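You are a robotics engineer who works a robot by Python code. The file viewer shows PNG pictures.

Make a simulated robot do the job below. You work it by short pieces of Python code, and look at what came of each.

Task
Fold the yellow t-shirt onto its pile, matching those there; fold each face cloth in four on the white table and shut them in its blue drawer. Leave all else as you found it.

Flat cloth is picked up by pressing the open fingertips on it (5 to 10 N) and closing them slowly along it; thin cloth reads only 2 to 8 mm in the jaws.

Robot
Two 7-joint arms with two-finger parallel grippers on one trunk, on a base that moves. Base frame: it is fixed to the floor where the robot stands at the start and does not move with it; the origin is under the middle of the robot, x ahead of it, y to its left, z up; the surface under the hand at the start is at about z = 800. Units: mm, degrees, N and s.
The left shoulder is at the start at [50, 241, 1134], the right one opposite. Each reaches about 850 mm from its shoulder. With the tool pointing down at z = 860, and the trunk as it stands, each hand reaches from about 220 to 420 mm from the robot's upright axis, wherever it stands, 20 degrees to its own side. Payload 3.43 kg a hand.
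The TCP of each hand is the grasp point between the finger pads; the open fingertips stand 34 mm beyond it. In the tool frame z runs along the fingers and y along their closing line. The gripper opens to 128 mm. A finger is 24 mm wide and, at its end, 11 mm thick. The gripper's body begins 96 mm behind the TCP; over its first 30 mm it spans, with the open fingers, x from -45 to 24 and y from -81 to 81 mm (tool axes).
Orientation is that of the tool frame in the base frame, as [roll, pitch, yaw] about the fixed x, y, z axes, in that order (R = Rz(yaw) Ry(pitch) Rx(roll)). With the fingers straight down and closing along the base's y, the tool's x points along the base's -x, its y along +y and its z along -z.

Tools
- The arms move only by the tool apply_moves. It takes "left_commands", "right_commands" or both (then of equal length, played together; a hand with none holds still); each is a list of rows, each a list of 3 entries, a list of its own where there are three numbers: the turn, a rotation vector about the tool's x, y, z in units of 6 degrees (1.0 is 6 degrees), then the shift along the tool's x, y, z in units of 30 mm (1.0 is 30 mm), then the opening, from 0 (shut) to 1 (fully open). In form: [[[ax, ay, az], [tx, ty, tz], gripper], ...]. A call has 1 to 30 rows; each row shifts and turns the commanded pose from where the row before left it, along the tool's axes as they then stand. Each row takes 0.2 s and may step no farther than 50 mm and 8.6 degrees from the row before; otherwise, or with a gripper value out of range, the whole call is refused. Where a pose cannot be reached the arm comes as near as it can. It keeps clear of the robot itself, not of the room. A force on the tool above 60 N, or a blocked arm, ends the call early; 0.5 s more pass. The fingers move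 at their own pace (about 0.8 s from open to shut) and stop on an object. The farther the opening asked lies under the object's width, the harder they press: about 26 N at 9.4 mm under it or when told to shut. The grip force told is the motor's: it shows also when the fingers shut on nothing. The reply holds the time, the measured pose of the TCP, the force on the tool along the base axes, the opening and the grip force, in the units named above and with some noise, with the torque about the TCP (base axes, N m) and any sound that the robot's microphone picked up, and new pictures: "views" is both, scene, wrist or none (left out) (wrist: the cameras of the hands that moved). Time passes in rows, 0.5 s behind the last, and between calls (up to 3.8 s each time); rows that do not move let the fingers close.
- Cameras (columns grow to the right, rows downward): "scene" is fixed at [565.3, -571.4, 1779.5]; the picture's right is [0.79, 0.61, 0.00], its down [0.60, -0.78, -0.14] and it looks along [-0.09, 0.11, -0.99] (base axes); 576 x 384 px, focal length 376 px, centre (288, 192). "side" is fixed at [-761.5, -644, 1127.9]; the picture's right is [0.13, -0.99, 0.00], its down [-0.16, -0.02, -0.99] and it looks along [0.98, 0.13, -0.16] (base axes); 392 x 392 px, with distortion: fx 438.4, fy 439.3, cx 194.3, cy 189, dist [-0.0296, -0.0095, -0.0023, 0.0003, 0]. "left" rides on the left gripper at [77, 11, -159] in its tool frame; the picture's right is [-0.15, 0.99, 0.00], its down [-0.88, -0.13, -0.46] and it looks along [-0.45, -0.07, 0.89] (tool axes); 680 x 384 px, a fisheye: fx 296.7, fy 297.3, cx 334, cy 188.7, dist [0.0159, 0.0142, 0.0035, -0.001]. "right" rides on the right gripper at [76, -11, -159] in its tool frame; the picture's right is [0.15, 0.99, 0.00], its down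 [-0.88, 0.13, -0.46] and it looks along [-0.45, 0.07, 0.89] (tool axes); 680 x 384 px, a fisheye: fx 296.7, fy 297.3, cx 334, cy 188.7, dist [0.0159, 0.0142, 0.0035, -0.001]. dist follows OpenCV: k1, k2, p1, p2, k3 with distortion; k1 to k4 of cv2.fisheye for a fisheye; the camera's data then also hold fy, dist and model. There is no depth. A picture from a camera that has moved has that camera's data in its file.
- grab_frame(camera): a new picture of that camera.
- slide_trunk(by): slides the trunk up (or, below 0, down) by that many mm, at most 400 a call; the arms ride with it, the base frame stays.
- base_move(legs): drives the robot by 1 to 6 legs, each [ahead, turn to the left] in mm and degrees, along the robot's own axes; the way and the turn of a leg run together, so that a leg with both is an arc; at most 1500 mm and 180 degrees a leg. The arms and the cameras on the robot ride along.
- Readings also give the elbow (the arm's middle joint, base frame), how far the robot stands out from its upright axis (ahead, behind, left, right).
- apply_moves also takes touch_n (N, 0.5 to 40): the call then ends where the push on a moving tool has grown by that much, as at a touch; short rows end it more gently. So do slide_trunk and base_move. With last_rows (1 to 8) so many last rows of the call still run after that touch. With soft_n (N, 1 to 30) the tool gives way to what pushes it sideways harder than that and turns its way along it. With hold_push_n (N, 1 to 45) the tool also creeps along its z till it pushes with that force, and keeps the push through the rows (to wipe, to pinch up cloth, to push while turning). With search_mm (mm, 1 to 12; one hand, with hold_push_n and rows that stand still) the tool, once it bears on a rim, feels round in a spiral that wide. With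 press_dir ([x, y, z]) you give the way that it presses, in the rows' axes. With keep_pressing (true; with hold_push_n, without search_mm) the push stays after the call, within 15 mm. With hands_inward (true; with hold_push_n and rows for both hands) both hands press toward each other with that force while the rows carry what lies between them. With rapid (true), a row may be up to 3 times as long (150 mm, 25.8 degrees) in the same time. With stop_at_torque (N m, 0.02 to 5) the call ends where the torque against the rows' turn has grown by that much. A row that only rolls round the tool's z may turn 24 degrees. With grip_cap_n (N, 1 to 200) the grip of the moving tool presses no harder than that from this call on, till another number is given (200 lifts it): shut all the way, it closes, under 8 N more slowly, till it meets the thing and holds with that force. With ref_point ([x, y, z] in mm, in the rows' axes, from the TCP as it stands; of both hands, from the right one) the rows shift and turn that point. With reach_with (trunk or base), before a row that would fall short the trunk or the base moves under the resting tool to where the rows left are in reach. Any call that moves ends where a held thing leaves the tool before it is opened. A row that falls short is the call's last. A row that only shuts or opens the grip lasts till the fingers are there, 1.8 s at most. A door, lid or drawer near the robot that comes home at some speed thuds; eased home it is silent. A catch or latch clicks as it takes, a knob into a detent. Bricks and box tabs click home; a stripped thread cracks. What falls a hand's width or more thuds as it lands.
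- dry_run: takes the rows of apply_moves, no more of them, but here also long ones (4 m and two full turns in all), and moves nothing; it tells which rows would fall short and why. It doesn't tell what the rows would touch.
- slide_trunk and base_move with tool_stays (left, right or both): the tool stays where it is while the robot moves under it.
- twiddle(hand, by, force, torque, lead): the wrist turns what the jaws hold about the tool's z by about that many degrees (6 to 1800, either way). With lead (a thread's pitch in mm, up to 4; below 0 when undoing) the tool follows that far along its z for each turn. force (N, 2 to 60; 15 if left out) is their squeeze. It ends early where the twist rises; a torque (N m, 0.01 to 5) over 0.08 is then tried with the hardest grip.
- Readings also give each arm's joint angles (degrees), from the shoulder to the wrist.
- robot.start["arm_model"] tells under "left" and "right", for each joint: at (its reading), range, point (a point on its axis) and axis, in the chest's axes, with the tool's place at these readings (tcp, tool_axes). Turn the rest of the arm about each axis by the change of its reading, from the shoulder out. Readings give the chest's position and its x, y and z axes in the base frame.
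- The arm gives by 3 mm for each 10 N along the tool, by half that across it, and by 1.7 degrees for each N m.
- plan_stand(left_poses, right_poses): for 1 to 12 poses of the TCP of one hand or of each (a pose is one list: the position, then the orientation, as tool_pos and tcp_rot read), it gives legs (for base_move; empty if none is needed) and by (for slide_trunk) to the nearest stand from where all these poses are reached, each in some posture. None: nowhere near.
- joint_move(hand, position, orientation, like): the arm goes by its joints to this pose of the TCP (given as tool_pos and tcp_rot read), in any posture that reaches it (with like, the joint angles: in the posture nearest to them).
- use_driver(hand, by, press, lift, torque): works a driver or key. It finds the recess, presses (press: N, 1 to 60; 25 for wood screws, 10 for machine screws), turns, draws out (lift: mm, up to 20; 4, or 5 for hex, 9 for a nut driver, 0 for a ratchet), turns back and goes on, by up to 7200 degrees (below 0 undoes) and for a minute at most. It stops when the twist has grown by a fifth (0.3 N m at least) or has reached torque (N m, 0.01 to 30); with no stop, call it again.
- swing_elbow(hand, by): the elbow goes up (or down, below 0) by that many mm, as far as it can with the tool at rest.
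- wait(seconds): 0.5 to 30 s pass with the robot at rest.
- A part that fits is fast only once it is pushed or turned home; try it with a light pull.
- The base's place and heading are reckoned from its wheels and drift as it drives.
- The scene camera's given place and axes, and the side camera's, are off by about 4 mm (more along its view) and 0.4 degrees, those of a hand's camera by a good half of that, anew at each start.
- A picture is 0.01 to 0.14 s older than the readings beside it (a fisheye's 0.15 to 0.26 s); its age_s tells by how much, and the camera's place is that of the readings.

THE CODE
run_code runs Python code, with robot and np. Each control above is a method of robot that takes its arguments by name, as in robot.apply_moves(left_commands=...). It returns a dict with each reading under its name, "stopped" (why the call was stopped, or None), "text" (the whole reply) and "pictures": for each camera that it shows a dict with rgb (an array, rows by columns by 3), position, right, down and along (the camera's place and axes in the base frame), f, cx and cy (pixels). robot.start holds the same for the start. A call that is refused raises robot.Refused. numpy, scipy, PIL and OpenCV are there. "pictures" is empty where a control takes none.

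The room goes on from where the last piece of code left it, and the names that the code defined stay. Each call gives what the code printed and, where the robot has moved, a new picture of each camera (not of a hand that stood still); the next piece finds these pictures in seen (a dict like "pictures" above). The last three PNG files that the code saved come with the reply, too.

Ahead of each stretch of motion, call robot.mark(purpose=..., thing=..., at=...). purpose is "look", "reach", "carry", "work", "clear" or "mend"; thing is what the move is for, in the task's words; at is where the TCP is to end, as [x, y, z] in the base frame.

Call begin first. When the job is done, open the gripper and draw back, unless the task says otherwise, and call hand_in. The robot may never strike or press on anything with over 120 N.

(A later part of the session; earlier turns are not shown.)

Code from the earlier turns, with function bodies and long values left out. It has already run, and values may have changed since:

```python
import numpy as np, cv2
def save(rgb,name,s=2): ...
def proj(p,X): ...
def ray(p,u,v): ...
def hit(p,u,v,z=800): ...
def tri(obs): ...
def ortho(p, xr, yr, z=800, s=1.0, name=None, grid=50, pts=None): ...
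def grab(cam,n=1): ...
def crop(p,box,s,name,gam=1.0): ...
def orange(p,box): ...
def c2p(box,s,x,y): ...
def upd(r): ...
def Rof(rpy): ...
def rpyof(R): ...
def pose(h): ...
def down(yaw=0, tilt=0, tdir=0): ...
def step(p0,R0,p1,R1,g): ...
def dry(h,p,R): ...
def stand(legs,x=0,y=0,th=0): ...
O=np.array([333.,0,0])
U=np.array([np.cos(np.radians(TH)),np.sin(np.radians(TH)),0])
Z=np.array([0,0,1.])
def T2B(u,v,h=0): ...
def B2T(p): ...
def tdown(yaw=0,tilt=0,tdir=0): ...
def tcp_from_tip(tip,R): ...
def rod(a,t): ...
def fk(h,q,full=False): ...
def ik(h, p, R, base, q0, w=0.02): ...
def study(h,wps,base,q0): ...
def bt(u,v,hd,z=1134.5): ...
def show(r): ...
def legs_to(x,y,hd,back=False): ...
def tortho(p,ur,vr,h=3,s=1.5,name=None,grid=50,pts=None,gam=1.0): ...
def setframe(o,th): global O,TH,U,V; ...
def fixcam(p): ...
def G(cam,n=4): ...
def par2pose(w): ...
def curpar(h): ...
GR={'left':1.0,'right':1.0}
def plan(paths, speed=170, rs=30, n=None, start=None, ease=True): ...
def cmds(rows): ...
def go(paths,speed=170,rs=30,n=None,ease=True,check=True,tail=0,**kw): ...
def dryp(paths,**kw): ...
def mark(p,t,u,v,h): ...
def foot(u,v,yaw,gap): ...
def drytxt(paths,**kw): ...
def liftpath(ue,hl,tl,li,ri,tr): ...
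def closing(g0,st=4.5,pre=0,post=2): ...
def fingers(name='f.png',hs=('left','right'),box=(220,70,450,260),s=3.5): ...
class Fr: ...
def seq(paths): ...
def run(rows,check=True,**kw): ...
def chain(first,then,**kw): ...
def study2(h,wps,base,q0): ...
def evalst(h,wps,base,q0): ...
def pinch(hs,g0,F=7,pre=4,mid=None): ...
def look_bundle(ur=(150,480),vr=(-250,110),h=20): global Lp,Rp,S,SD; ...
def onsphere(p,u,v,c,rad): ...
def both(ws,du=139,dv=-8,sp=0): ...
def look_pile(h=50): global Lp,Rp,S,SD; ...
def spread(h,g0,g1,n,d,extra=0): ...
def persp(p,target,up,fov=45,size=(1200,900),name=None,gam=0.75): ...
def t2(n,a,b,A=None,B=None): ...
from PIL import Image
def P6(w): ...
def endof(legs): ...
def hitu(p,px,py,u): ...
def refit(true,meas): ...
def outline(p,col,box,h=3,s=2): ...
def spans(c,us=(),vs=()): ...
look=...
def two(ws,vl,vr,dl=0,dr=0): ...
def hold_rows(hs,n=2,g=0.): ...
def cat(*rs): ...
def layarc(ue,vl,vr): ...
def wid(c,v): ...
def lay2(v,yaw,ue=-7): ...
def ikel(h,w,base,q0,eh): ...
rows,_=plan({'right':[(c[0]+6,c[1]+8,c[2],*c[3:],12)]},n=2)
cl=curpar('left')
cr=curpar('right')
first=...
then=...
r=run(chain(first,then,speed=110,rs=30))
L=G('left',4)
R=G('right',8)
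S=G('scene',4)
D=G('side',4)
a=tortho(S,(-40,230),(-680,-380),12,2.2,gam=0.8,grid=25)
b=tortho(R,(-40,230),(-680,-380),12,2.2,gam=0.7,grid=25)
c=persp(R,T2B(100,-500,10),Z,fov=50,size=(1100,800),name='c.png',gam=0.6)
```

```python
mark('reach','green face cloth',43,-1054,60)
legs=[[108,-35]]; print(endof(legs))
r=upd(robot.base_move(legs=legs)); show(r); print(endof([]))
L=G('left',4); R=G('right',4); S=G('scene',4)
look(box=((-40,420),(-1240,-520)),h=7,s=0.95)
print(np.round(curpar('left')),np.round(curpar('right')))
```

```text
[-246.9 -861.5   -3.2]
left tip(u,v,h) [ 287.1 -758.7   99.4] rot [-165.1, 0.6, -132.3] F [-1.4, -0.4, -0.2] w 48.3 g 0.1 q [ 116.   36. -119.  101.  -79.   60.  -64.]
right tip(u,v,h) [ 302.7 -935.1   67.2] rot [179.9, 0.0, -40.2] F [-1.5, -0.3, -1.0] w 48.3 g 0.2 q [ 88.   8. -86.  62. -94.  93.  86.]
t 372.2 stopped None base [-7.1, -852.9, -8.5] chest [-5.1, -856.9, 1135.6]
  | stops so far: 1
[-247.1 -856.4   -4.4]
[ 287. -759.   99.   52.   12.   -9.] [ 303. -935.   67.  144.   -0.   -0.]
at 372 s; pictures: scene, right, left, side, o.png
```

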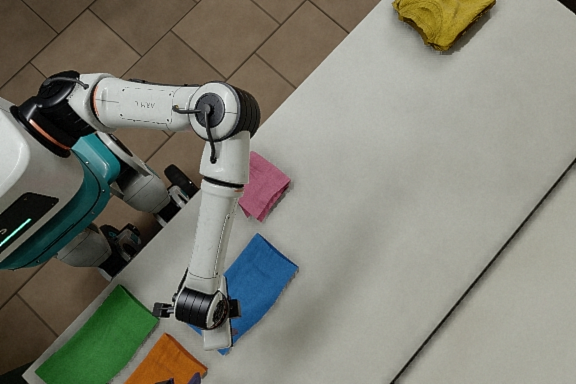

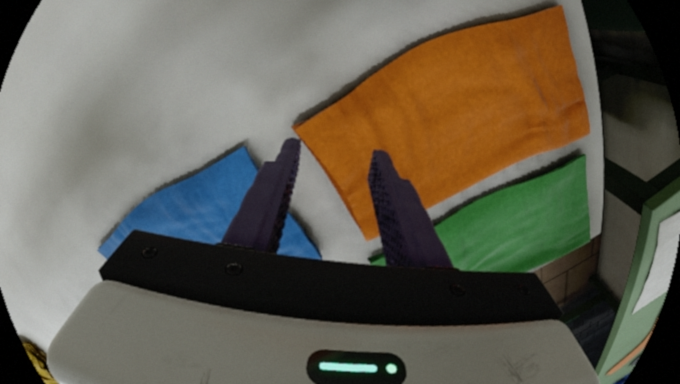

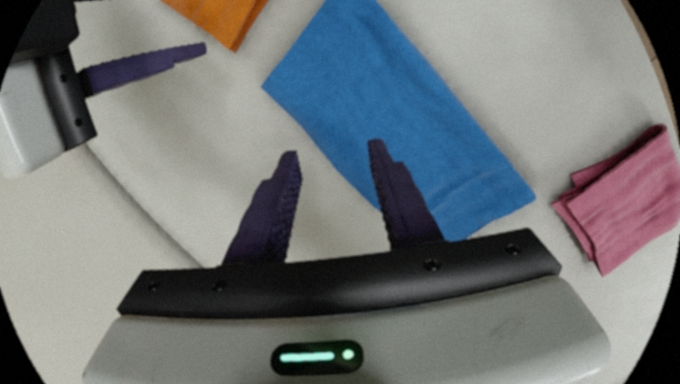

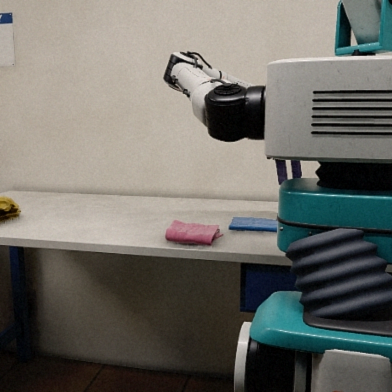

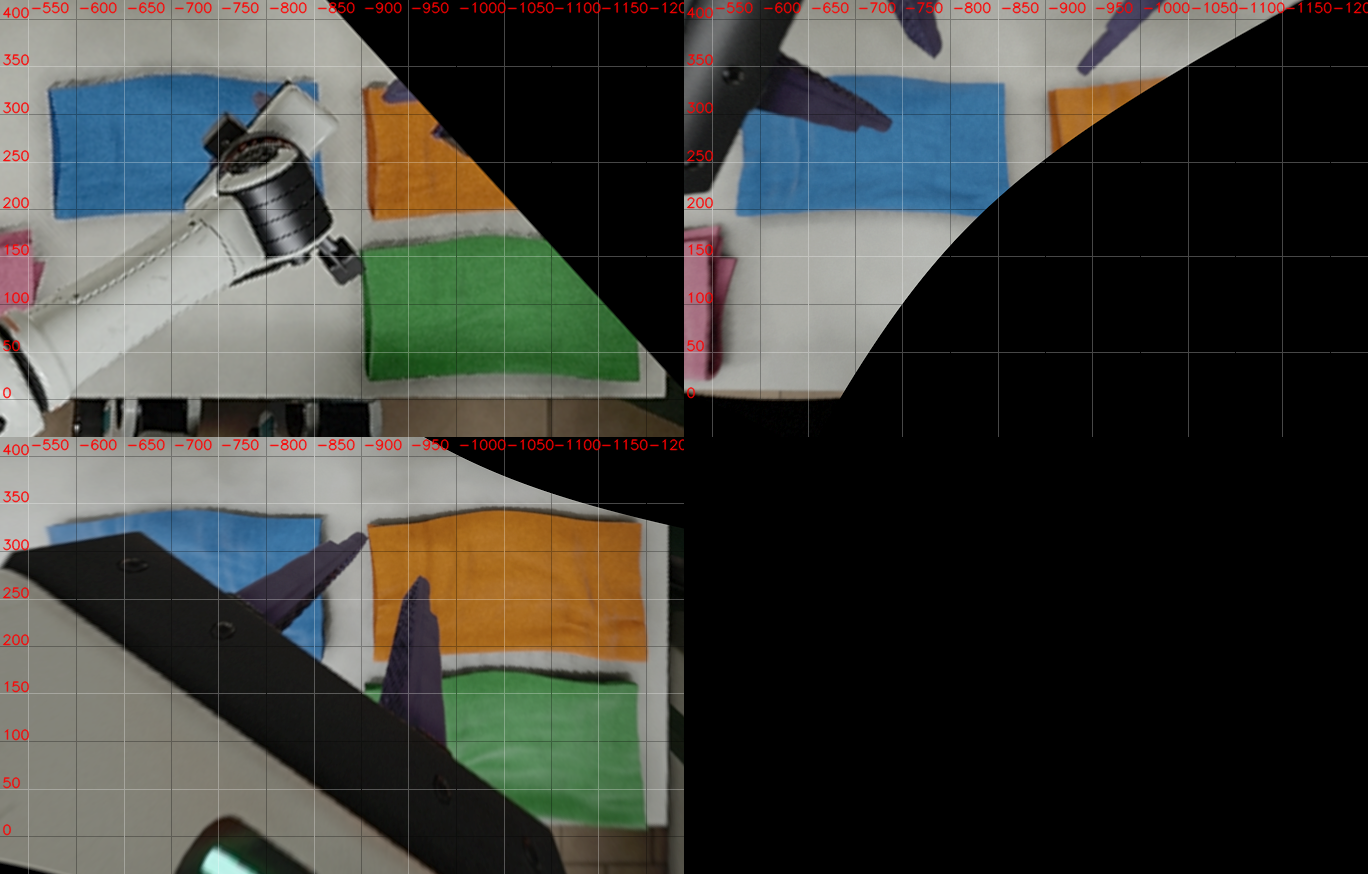

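```python
def pair(ws,un,near='left',du=97,sp=7):
    far='right' if near=='left' else 'left'
    return {near:[(un+d,v,h,0,sp,lv,g) for d,v,h,lv,g in ws], far:[(un+du+d,v,h,180,-sp,lv,g) for d,v,h,lv,g in ws]}
app=pair([(0,-1054,50,0,62)],44)
app['left'].insert(0,(100,-880,85,15,8,-2,58)); app['right'].insert(0,(235,-1030,70,170,-4,0,58))
rest=pair([(0,-1054,12,0,62),(0,-1054,8,0,10),(0,-1062,150,-4,10),(0,-1040,118,-8,10),(0,-985,85,-15,10),(0,-935,42,-20,10),(0,-918,20,-22,10),(0,-910,60,-15,40)],44)
print(drytxt({h:app[h]+rest[h] for h in app}))
r=go(app,speed=170,rs=35)
if r is not None:
    L=G('left',4); R=G('right',4); S=G('scene',4)
    look(box=((-40,260),(-1240,-860)),h=7,s=1.7)
```

```text
left hand would fall short: row 13 (row 13: the arm would meet the robot's body; short by 10.0 mm and 1.0 degrees; another po
NOT RUN: left hand would fall short: row 15 (row 15: the arm would meet the robot's body; short by 11.0 mm and 0.0 degrees; no clear posture reaches the last pose from here; it does with the tool turned by [-15.0, 1.0, -2.0] degrees about the base axes; with reach_with the robot looks for a place from which the rows are in reach)
at 372 s; pictures: scene, side
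```

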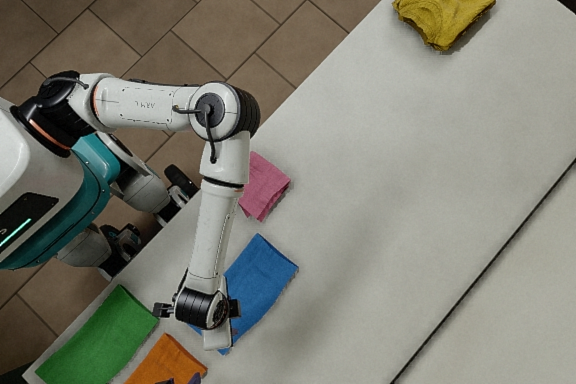

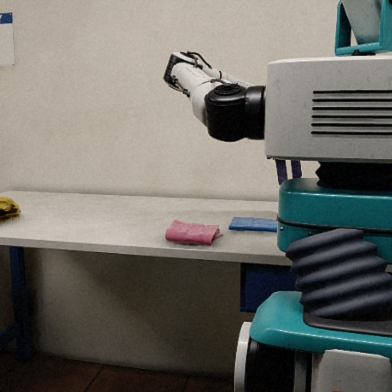

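```python
def dry(paths,n=30):
    rows,pars=plan(paths,n=n,ease=False)
    if len(next(iter(rows.values())))>30:
        rows={}
        for h,q in pars.items():
            q=q[np.round(np.linspace(0,len(q)-1,31)).astype(int)]; pars[h]=q; ps=[par2pose(x) for x in q]; rows[h]=[step(*ps[i],*ps[i+1],GR[h]) for i in range(30)]
    t=robot.dry_run(**cmds(rows))['text']; import re
    if 'every row is in reach' in t: return 'ok'
    out=[]
    for m in re.finditer(r'(left|right) hand would fall short: row (\d+)[^(]*\(row \d+: ([^;]*);',t):
        out.append('%s at %s: %s'%(m.group(1),np.round(pars[m.group(1)][int(m.group(2))][:6]),m.group(3)))
    return ' || '.join(out) or t
away={'right':[(300,-1200,120,170,0,0,58),(300,-1250,120,170,0,0,58),(300,-1260,120,170,0,0,58)]}
for u in (44,141,215,312):
  for h in (10,150):
    for yaw,sp in ((0,7),(180,-7)):
        if (u in(44,215))!=(yaw==0): continue
        print(u,h,yaw,dry({'left':[(u+30,-800,90,yaw,sp,0,58),(u,-950,h,yaw,sp,0,58),(u,-1150,h,yaw,sp,0,58)],'right':[(330,-1200,150,170,0,0,58),(330,-1330,150,170,0,0,58),(330,-1340,150,170,0,0,58)]}))
for u in (215,44):
  for h in (10,150):
    print('R',u,h,dry({'right':[(u+30,-1000,90,-310,7,0,58),(u,-850,h,-360,7,0,58),(u,-650,h,-360,7,0,58)],'left':[(330,-500,150,90,0,0,58),(330,-430,150,90,0,0,58),(330,-420,150,90,0,0,58)]}),'|',
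      dry({'right':[(u+30,-1000,90,-60,7,0,58),(u,-850,h,0,7,0,58),(u,-650,h,0,7,0,58)],'left':[(330,-500,150,90,0,0,58),(330,-430,150,90,0,0,58),(330,-420,150,90,0,0,58)]}))
```

```text
44 10 0 left at [   44. -1057.    10.     0.     7.     0.]: the arm would meet the robot's body
44 150 0 left at [   44. -1037.   150.     0.     7.     0.]: the arm would meet the robot's body
141 10 180 left at [  141. -1067.    10.   180.    -7.     0.]: the arm would meet the robot's body
141 150 180 left at [  141. -1069.   150.   180.    -7.     0.]: the arm would meet the robot's body
215 10 0 left at [  215. -1057.    10.     0.     7.     0.]: the arm would meet the robot's body
215 150 0 left at [  215. -1059.   150.     0.     7.     0.]: the arm would meet the robot's body
312 10 180 left at [ 312. -939.   11.  180.   -7.    0.]: the arm would meet the robot's body
312 150 180 left at [ 312. -940.  149.  180.   -7.    0.]: the arm would meet the robot's body
R 215 10 right at [  244. -1000.    90.  -312.     7.     0.]: joint 3, 7 at its end (1 is at the shoulder) | right at [ 215. -693.   10.    0.    7.    0.]: the arm would meet the robot's body
R 215 150 right at [  244. -1000.    91.  -312.     7.     0.]: joint 3, 7 at its end (1 is at the shoulder) | right at [ 215. -693.  150.    0.    7.    0.]: the arm would meet the robot's body
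R 44 10 right at [ 115. -998.   89. -282.    6.   -0.]: joint 6, 7 at its end (1 is at the shoulder) | right at [  44. -693.   10.    0.    7.    0.]: the arm would meet the robot's body
R 44 150 right at [ 115. -998.   79. -282.    6.   -0.]: joint 6, 7 at its end (1 is at the shoulder) | right at [  44. -693.  150.    0.    7.    0.]: the arm would meet the robot's body
at 372 s; pictures: scene, side
```

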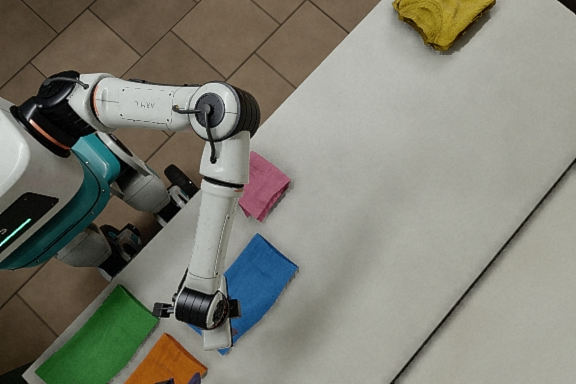

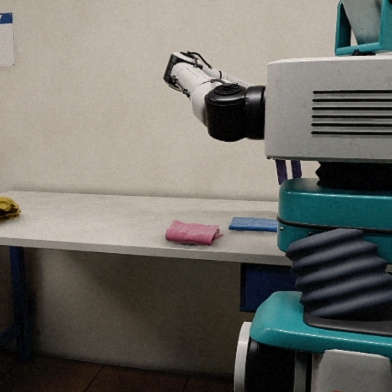

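```python
r=upd(robot.base_move(legs=[[0,-8]])); show(r); print(endof([]))
print(np.round(curpar('left')),np.round(curpar('right')))
app=pair([(0,-1054,50,0,62)],44)
app['left'].insert(0,(110,-920,85,14,8,-2,58)); app['right'].insert(0,(235,-1045,70,168,-4,0,58))
print(dry({h:app[h]+rest[h] for h in app}))
r=go(app,speed=170,rs=35)
if r is not None:
    L=G('left',4); R=G('right',4); S=G('scene',4)
    look(box=((-40,260),(-1240,-860)),h=7,s=1.7)
```

```text
left tip(u,v,h) [ 295.8 -835.1   99.5] rot [-165.1, 0.6, -140.5] F [-1.0, 0.9, 0.1] w 48.3 g 0.0 q [ 116.   36. -119.  101.  -79.   60.  -64.]
right tip(u,v,h) [  287.1 -1011.9    67.2] rot [179.9, -0.1, -48.3] F [-2.0, -0.1, -0.8] w 48.3 g 0.2 q [ 88.   8. -86.  62. -94.  93.  86.]
t 373.5 stopped None base [-7.0, -856.1, -16.9] chest [-5.0, -857.0, 1135.6]
  | stops so far: 1
[-246.7 -859.5  -12.8]
[ 296. -835.  100.   43.   11.  -10.] [  287. -1012.    67.   136.     0.    -0.]
ok
rows 13
left tip(u,v,h) [   43.9 -1053.9    50. ] rot [180.0, 6.9, 175.9] F [0.3, 0.8, -0.7] w 60.3 g 0.1 q [ 110.  -15. -108.   94.  -77.   70.  -64.]
right tip(u,v,h) [  140.5 -1053.4    50.3] rot [179.8, 7.1, -4.0] F [0.7, 0.5, 0.2] w 61.8 g 0.1 q [ 84.  29. -86.  99. -89.  96.  58.]
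t 376.7 stopped None base [-7.0, -856.1, -16.9] chest [-5.0, -856.8, 1135.5]
  | left joints allow a turn about the tool's z of: [110.0, -30.0] | right joints allow a turn about the tool's z of: [110.0, -230.0] | stops so far: 1
at 377 s; pictures: scene, right, left, side, o.png
```

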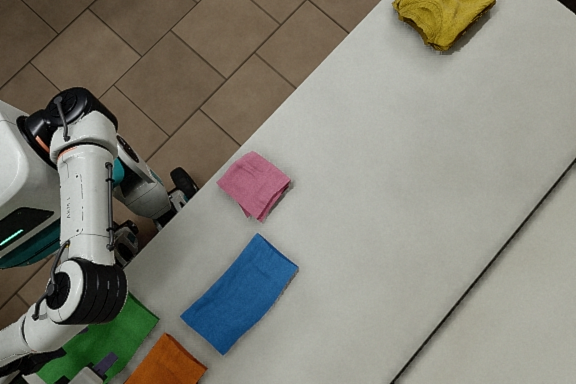

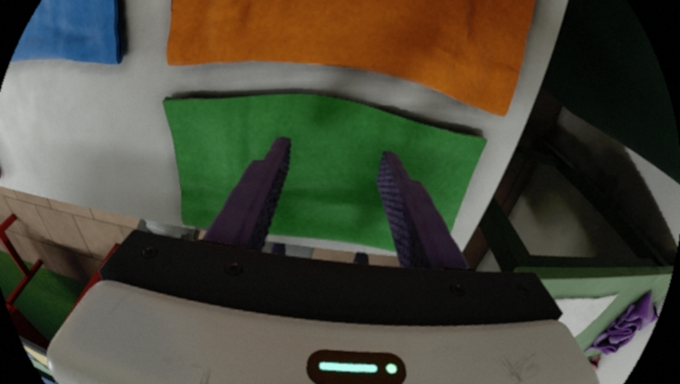

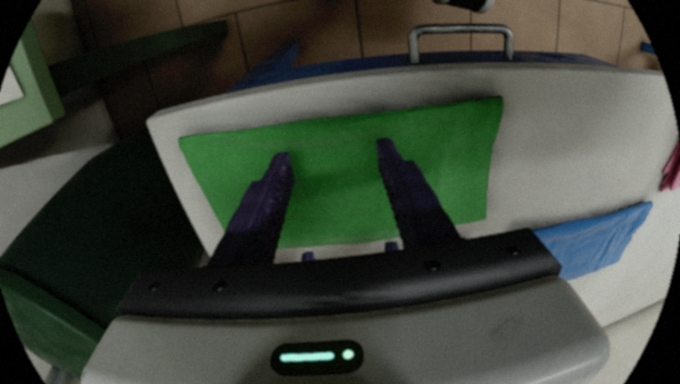

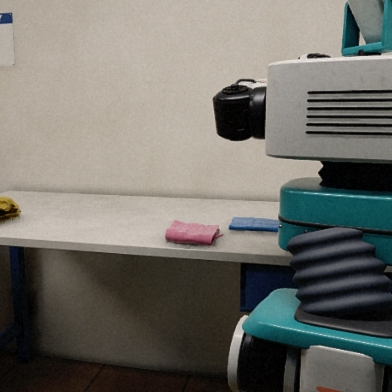

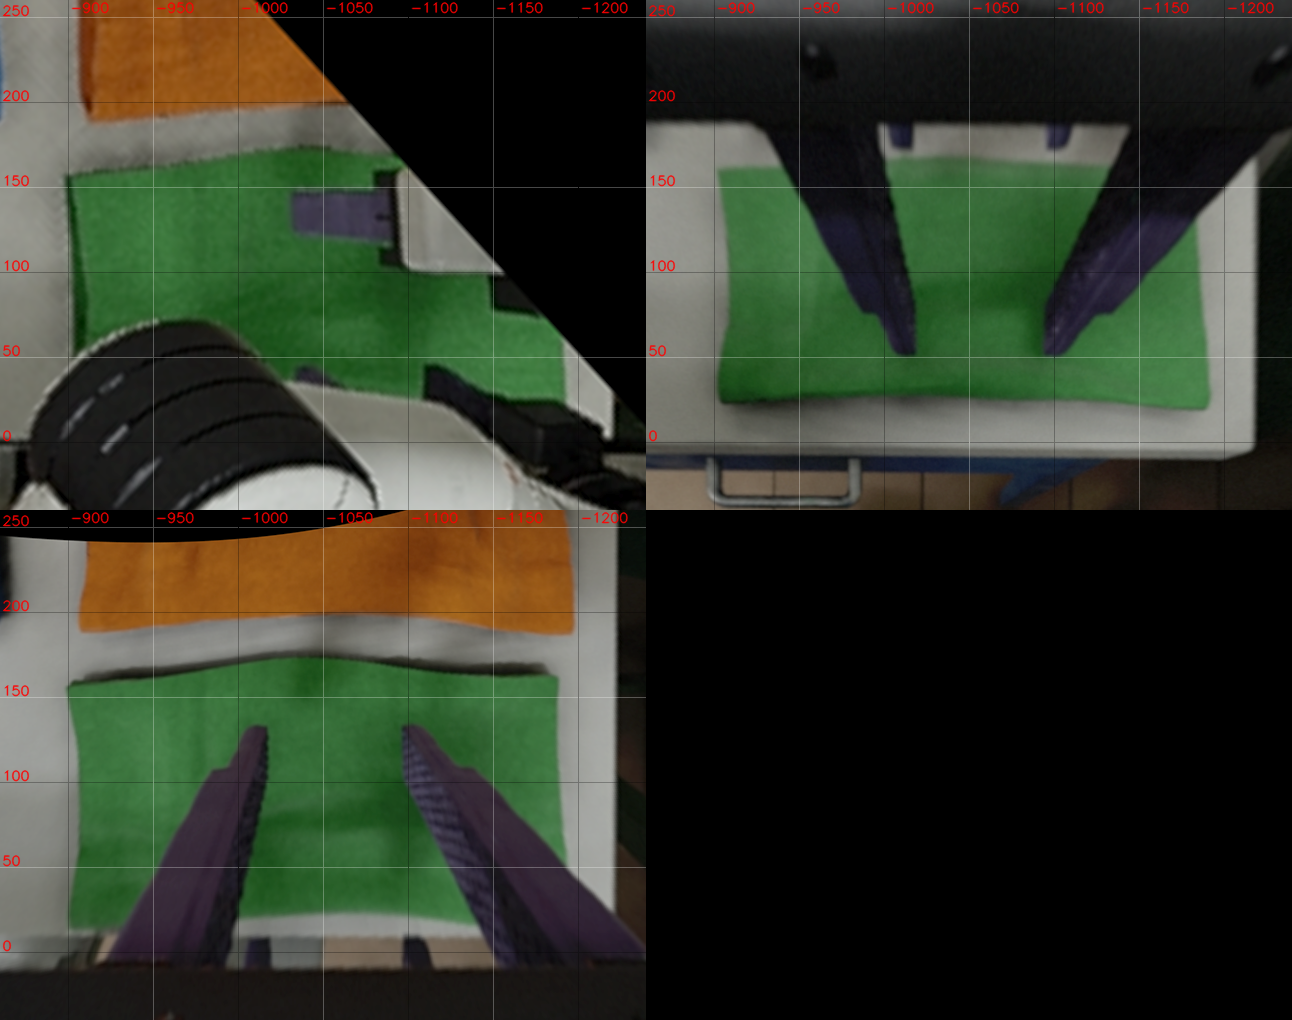

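```python
r=go({'left':[(45,-1053,13,0,7,0,62)],'right':[(142,-1051,12.5,180,-7,0,62)]},speed=110)
assert r is not None and not r['stopped']
r=pinch(['left','right'],62,F=9,pre=4,mid=[38,17])
L=G('left',4); R=G('right',4); S=G('scene',3)
a=crop(L,(130,40,550,260),3,None,0.55); b=crop(R,(130,40,550,260),3,None,0.55); Image.fromarray(np.vstack([a,b])).save('c.png')
look(box=((-40,220),(-1240,-860)),h=7,s=1.7,cams=(L,R))
```

```text
rows 4
left tip(u,v,h) [   45.2 -1053.9    13.9] rot [180.0, 6.9, 176.0] F [-0.5, -0.4, 2.8] w 60.3 g 0.1 q [ 107.  -17. -113.   93.  -80.   65.  -62.]
right tip(u,v,h) [  142.2 -1051.5    12.3] rot [-179.9, 6.8, -3.8] F [-0.3, 0.1, -0.9] w 61.8 g 0.0 q [ 80.  28. -88.  98. -93.  92.  57.]
t 377.9 stopped None base [-7.0, -856.1, -16.9] chest [-5.1, -856.7, 1136.1]
  | left joints allow a turn about the tool's z of: [110.0, 0.0] | right joints allow a turn about the tool's z of: [110.0, -230.0] | stops so far: 1
pinch s 3.0
left tip(u,v,h) [   45.5 -1053.8     7.9] rot [-179.7, 7.2, 175.9] F [-0.6, 0.7, 9.6] w 18.9 g 5.0 q [ 107.  -17. -114.   93.  -81.   64.  -62.]
right tip(u,v,h) [  141.7 -1050.2     6.1] rot [-179.7, 6.9, -3.9] F [-2.4, -0.2, 9.3] w 18.0 g 3.5 q [ 80.  28. -88.  98. -93.  92.  57.]
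t 380.9 stopped None base [-7.0, -856.1, -16.9] chest [-5.9, -856.1, 1136.1]
  | left joints allow a turn about the tool's z of: [110.0, -10.0] | right joints allow a turn about the tool's z of: [110.0, -230.0] | stops so far: 1
at 381 s; pictures: scene, right, left, side, c.png, o.png
```

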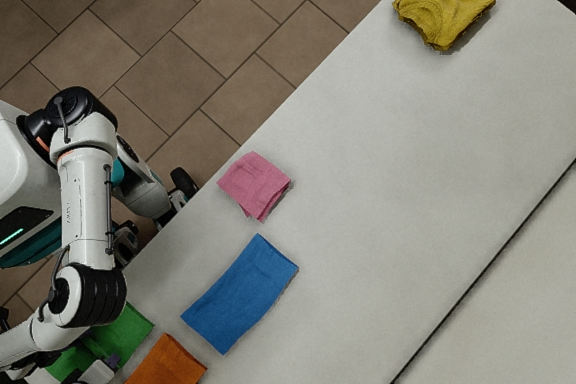

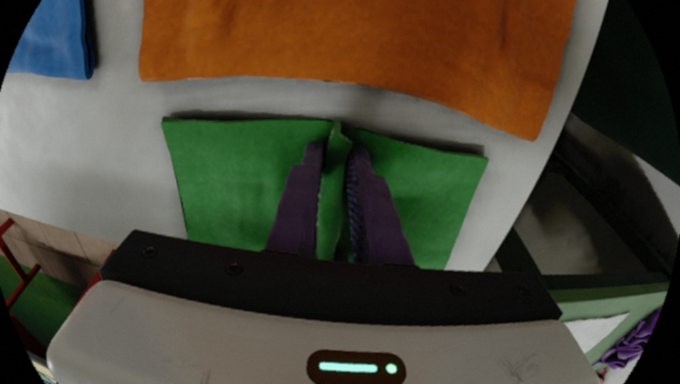

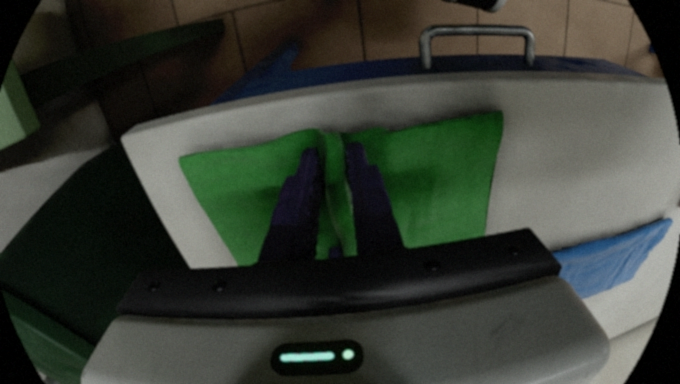

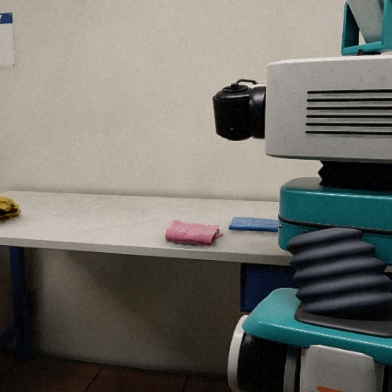

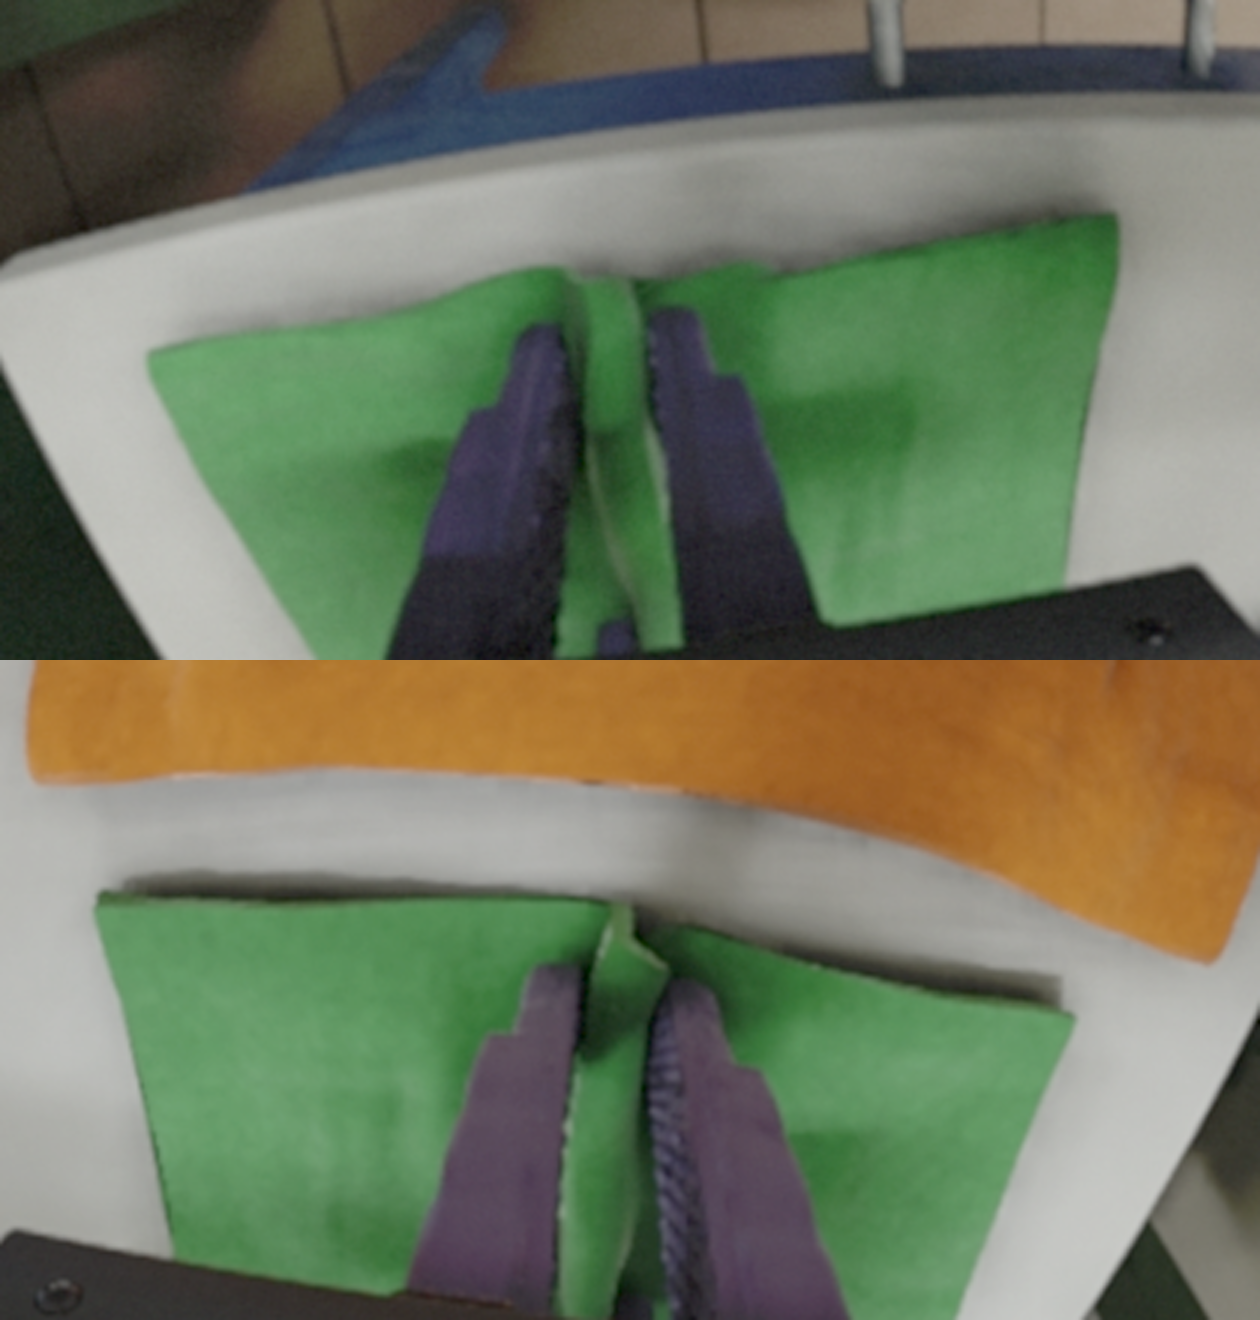

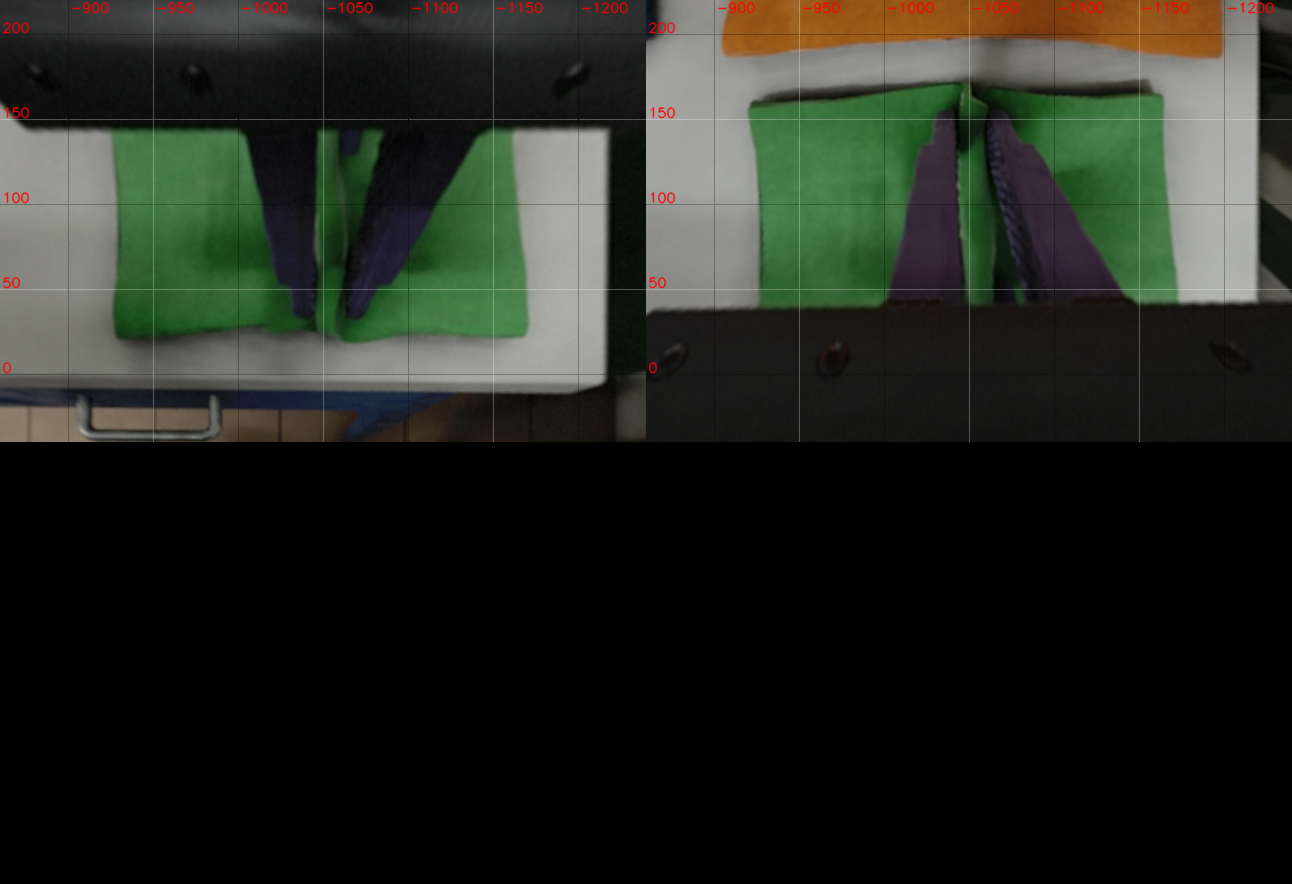

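```python
mark('work','green face cloth',45,-1008,18)
arc=pair([(0,-1055,60,-2,0),(0,-1108,136,-12,0),(0,-1157,138,-20,0),(0,-1147,112,-21,0),(0,-1105,88,-22,0),(0,-1055,56,-24,0),(0,-1022,32,-25,0),(0,-1008,21,-25,0)],45,du=96.5)
rows,_=plan(arc,speed=125)
r=run(cat(hold_rows(['left','right'],3),rows))
L=G('left',6); R=G('right',6); S=G('scene',3)
look(box=((-40,220),(-1240,-920)),h=12,s=2,cams=(L,R))
a=persp(R,T2B(110,-1080,10),-U,fov=60,size=(1000,600),gam=0.5); b=persp(L,T2B(80,-1080,10),U,fov=60,size=(1000,600),gam=0.5); Image.fromarray(np.vstack([a['rgb'],b['rgb']])).save('c.png')
```

```text
rows 21
left tip(u,v,h) [   45.5 -1008.3    19.9] rot [-155.0, 6.6, 177.8] F [-2.7, -0.7, 4.6] w 10.5 g 23.8 q [ 108.    7. -119.  126. -119.   46.  -34.]
right tip(u,v,h) [  140.7 -1008.5    16.4] rot [154.9, 6.6, -5.7] F [-0.7, -2.9, -0.5] w 9.6 g 17.9 q [  96.   -0. -110.   85.  -84.   96.   71.]
t 386.2 stopped None base [-7.0, -856.1, -16.9] chest [-5.2, -856.8, 1134.7]
  | left joints allow a turn about the tool's z of: [110.0, -270.0] | right joints allow a turn about the tool's z of: [100.0, -240.0] | stops so far: 1
at 386 s; pictures: scene, right, left, side, o.png, c.png
```

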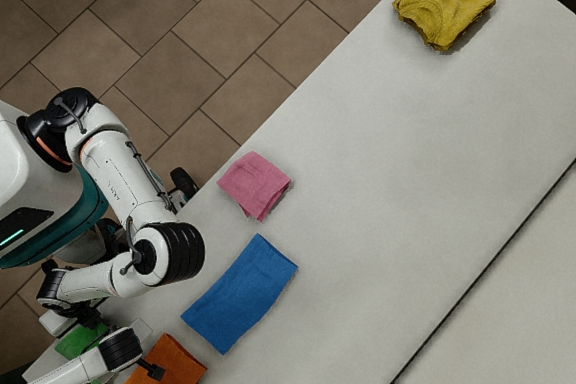

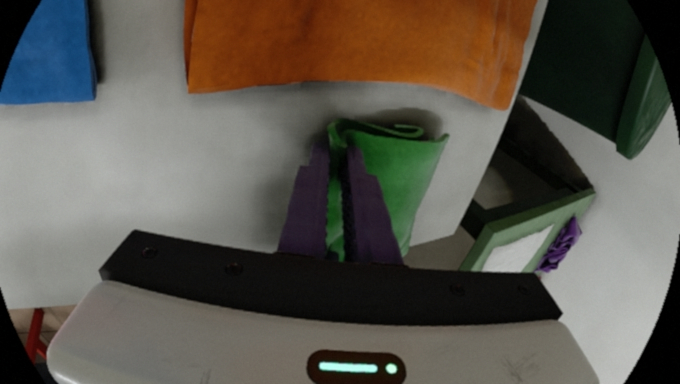

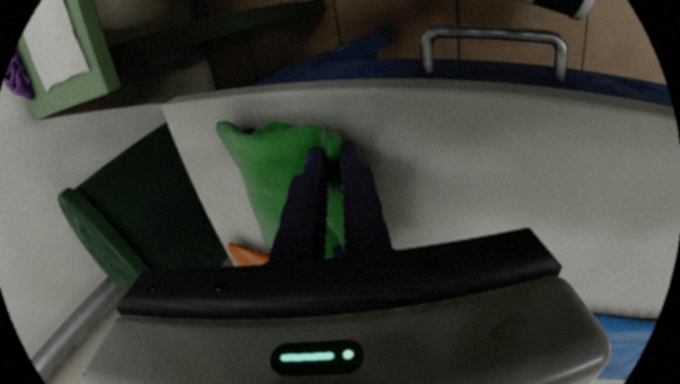

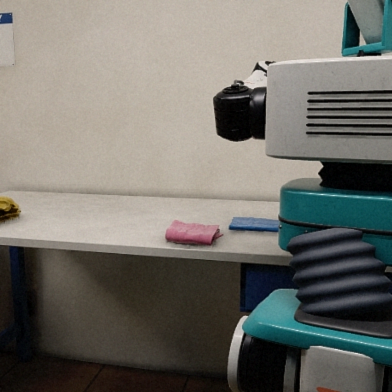

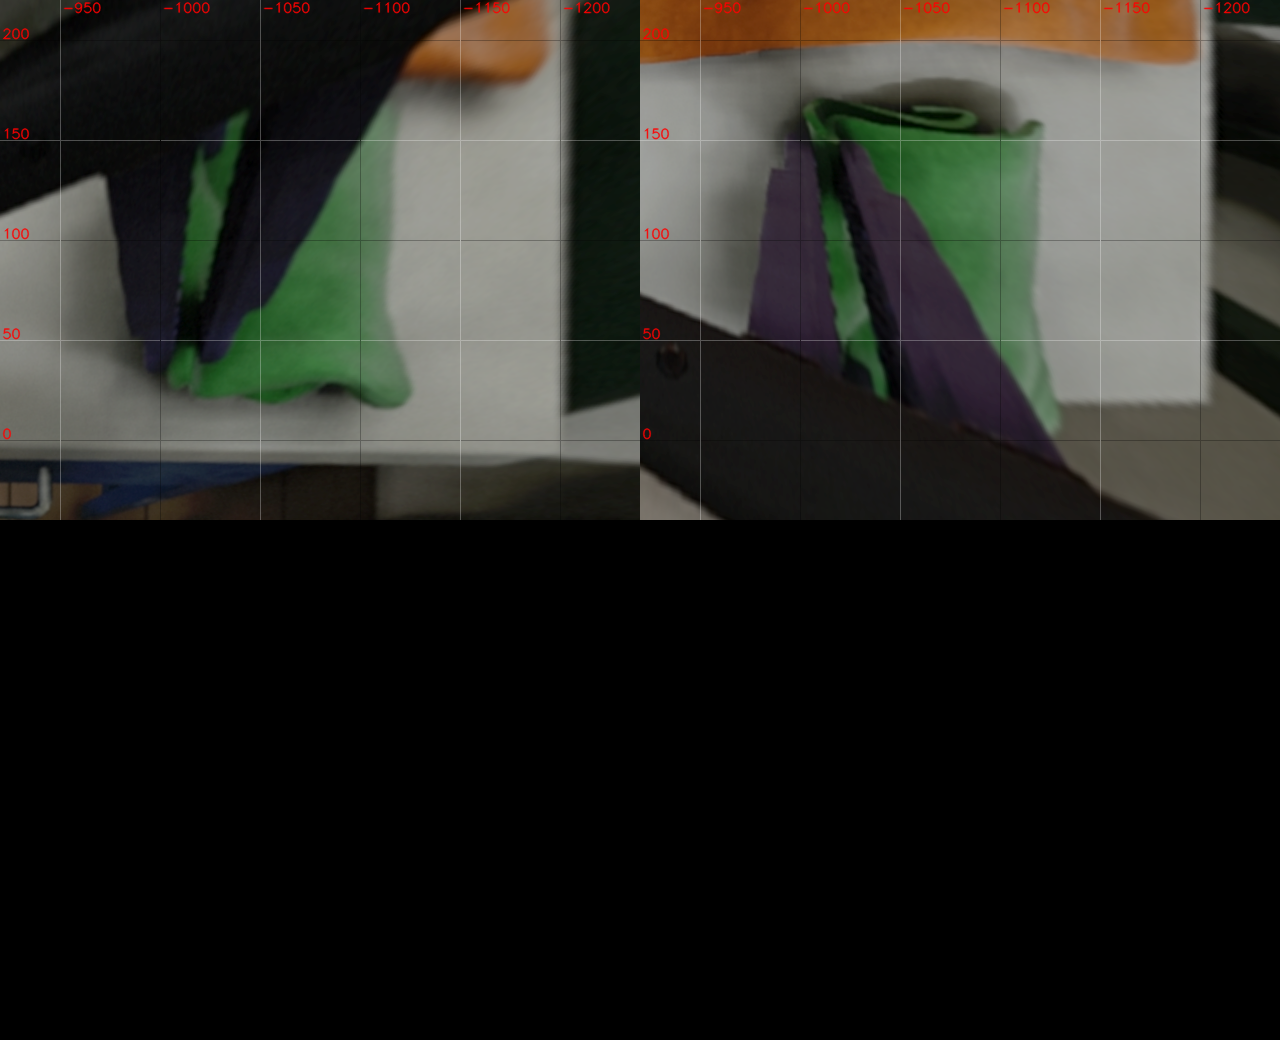

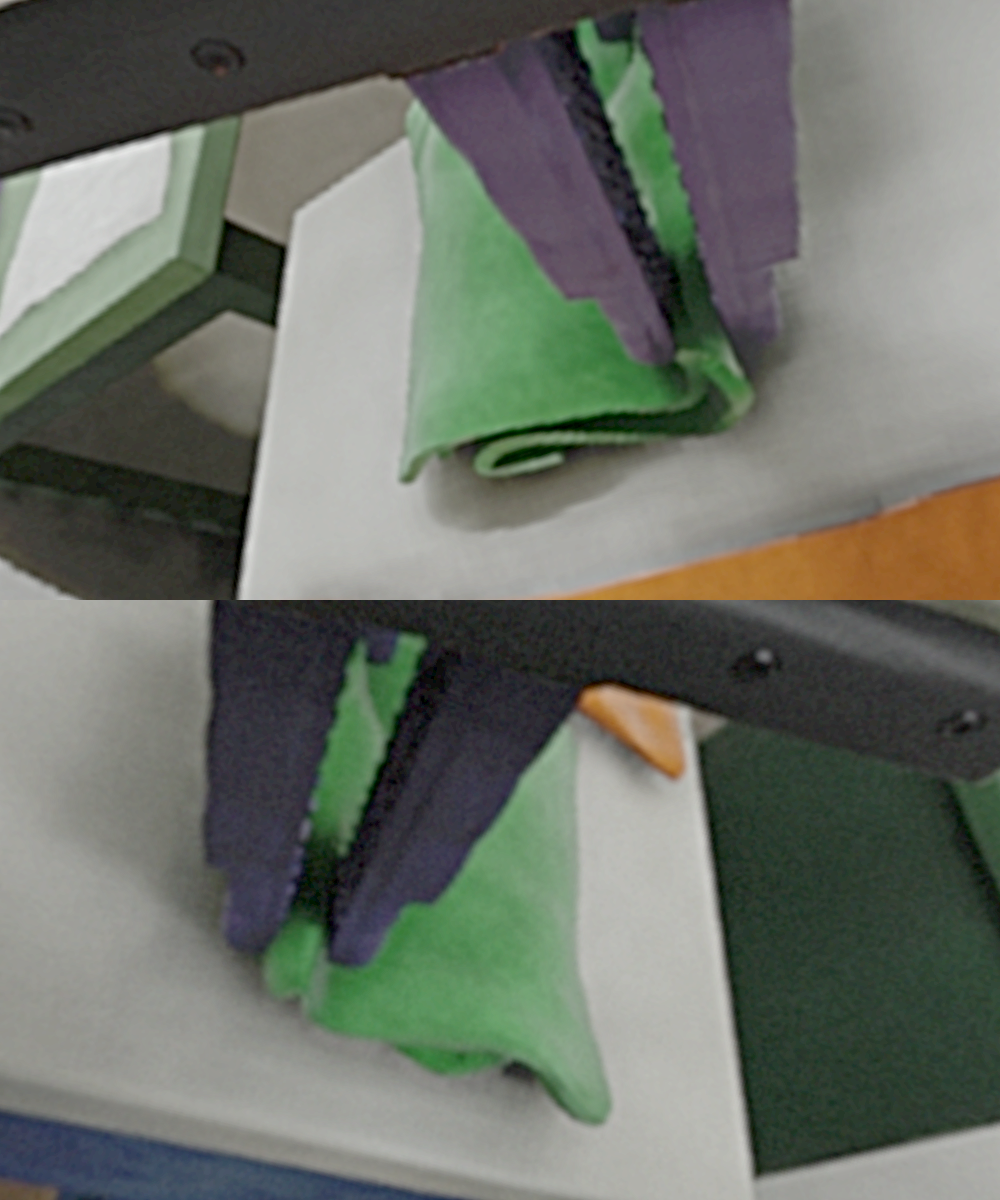

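```python
mark('mend','green face cloth',45,-1140,165)
r=go(pair([(0,-1035,75,-22,0),(0,-1095,150,-17,0),(0,-1142,166,-17,0)],45,du=96.5),speed=140)
L=G('left',6); R=G('right',6); S=G('scene',3)
a=persp(R,T2B(130,-1140,80),Z,fov=60,size=(1000,600),gam=0.5); b=persp(L,T2B(60,-1140,80),Z,fov=60,size=(1000,600),gam=0.5); Image.fromarray(np.vstack([a['rgb'],b['rgb']])).save('c.png')
```

```text
rows 10
left tip(u,v,h) [   44.1 -1141.8   163.6] rot [-162.9, 7.2, 176.7] F [0.5, 0.8, -0.6] w 10.2 g 22.8 q [119. -13. -98.  89. -74.  63. -66.]
right tip(u,v,h) [  142.  -1142.2   165.8] rot [162.9, 7.4, -5.0] F [-4.1, 0.7, -0.2] w 8.1 g 24.9 q [ 114.   28. -106.   97.  -74.  102.   52.]
t 388.6 stopped None base [-7.0, -856.1, -16.9] chest [-5.0, -856.7, 1135.8]
  | left joints allow a turn about the tool's z of: [100.0, -60.0] | right joints allow a turn about the tool's z of: [130.0, -220.0] | stops so far: 1
at 391 s; pictures: scene, right, left, side, c.png
```

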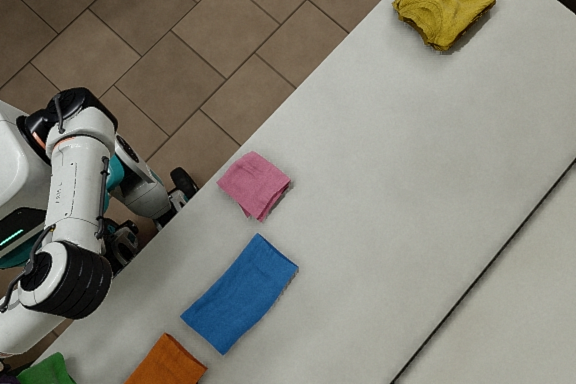

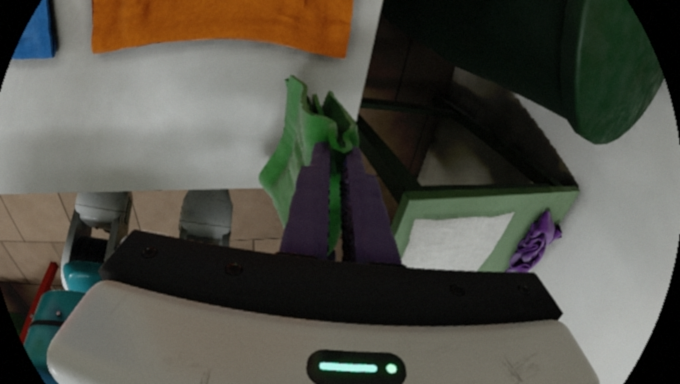

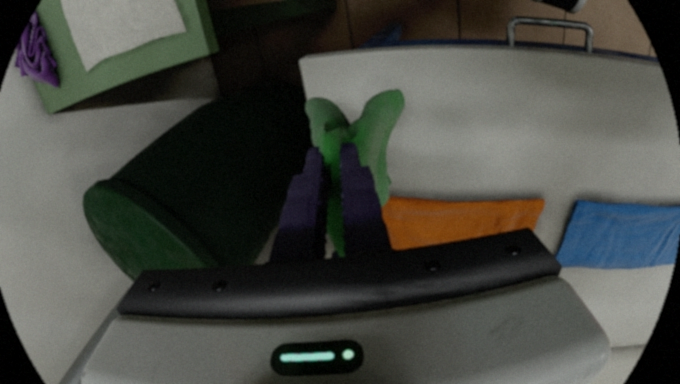

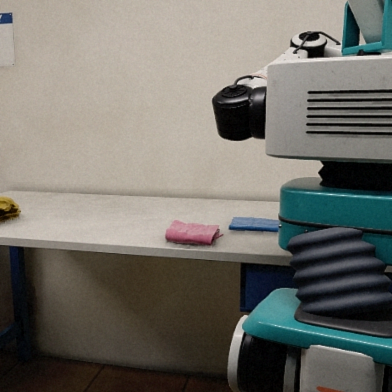

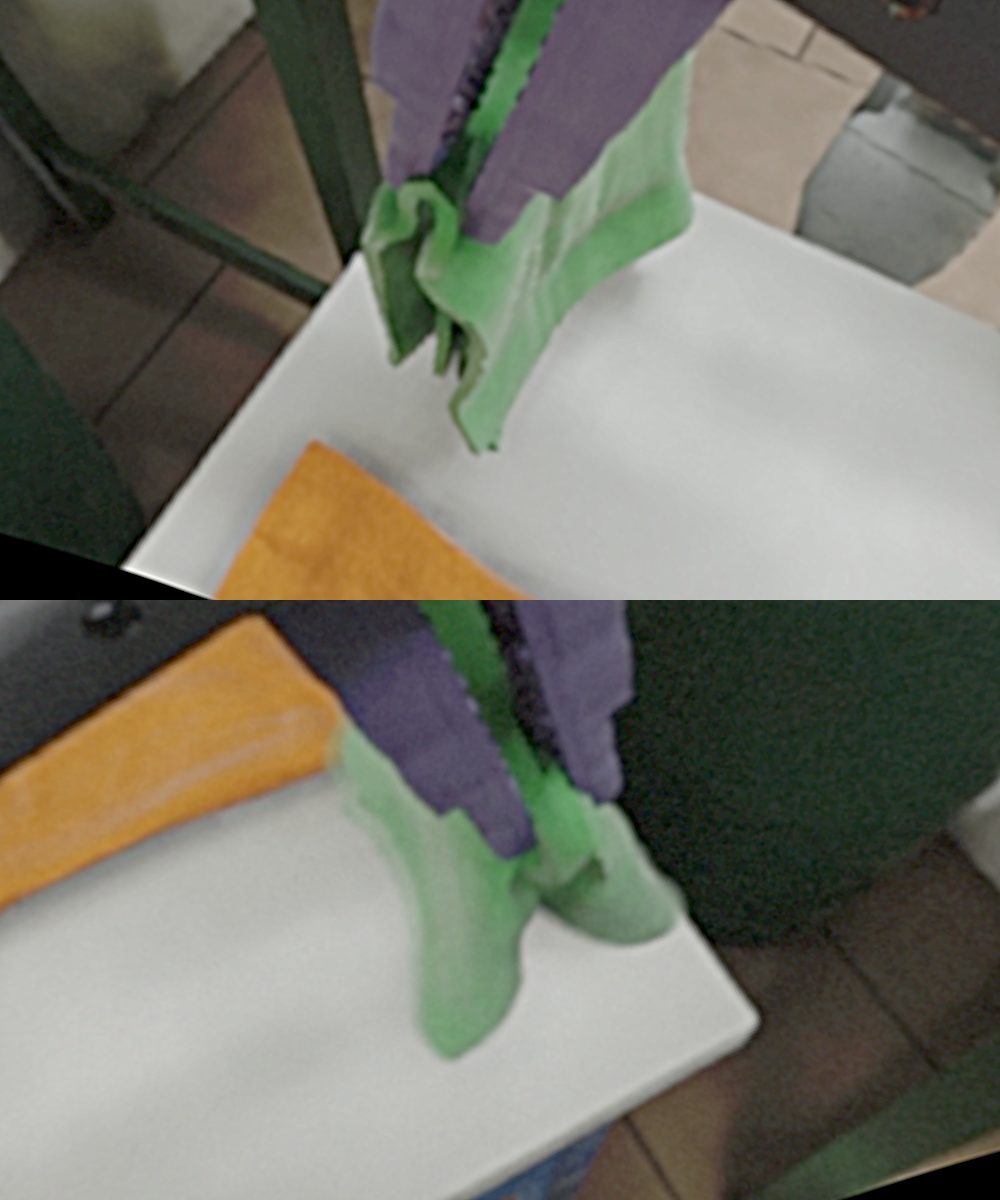

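```python
for n,a,b in [('lead tube corner',(260,178),(400,91))]:
    X,e=tri([(R,*a),(L,*b)]); print(n,np.round(B2T(X)),e)
def hitu(p,px,py,u):
    d=ray(p,px,py); o=np.asarray(p['position']); t=(u-(o-O)@U)/(d@U); return np.round(B2T(o+t*d))
print('lead free corner',hitu(R,290,76,162),'inner',hitu(R,314,95,160),'trail',hitu(R,330,92,160))
print('trail tube',hitu(L,312,98,26),'lead tube',hitu(L,400,91,26))
print('table corner',np.round(B2T(hit(L,299,60,800))), np.round(B2T(hit(R,383,5,800))))
a=persp(R,T2B(200,-1450,-100),Z,fov=95,size=(900,700),gam=0.45); b=persp(L,T2B(200,-1450,-100),Z,fov=95,size=(900,700),gam=0.45); Image.fromarray(np.hstack([a['rgb'],b['rgb']])).save('c.png')
A_,B_=a,b
a=crop(L,(260,70,440,260),4,None,0.55); b=crop(R,(230,60,410,250),4,None,0.55); Image.fromarray(np.hstack([a,b])).save('a.png')
```

```text
lead tube corner [   37. -1104.    29.] [array([0.5, 0. ]), array([ 0.7, -0. ])]
lead free corner [  162. -1131.    15.] inner [  160. -1146.    74.] trail [  160. -1165.    60.]
trail tube [   26. -1187.    70.] lead tube [   26. -1101.    67.]
table corner [   -3. -1223.     0.] [  257. -1229.     0.]
at 391 s; pictures: c.png, a.png
```

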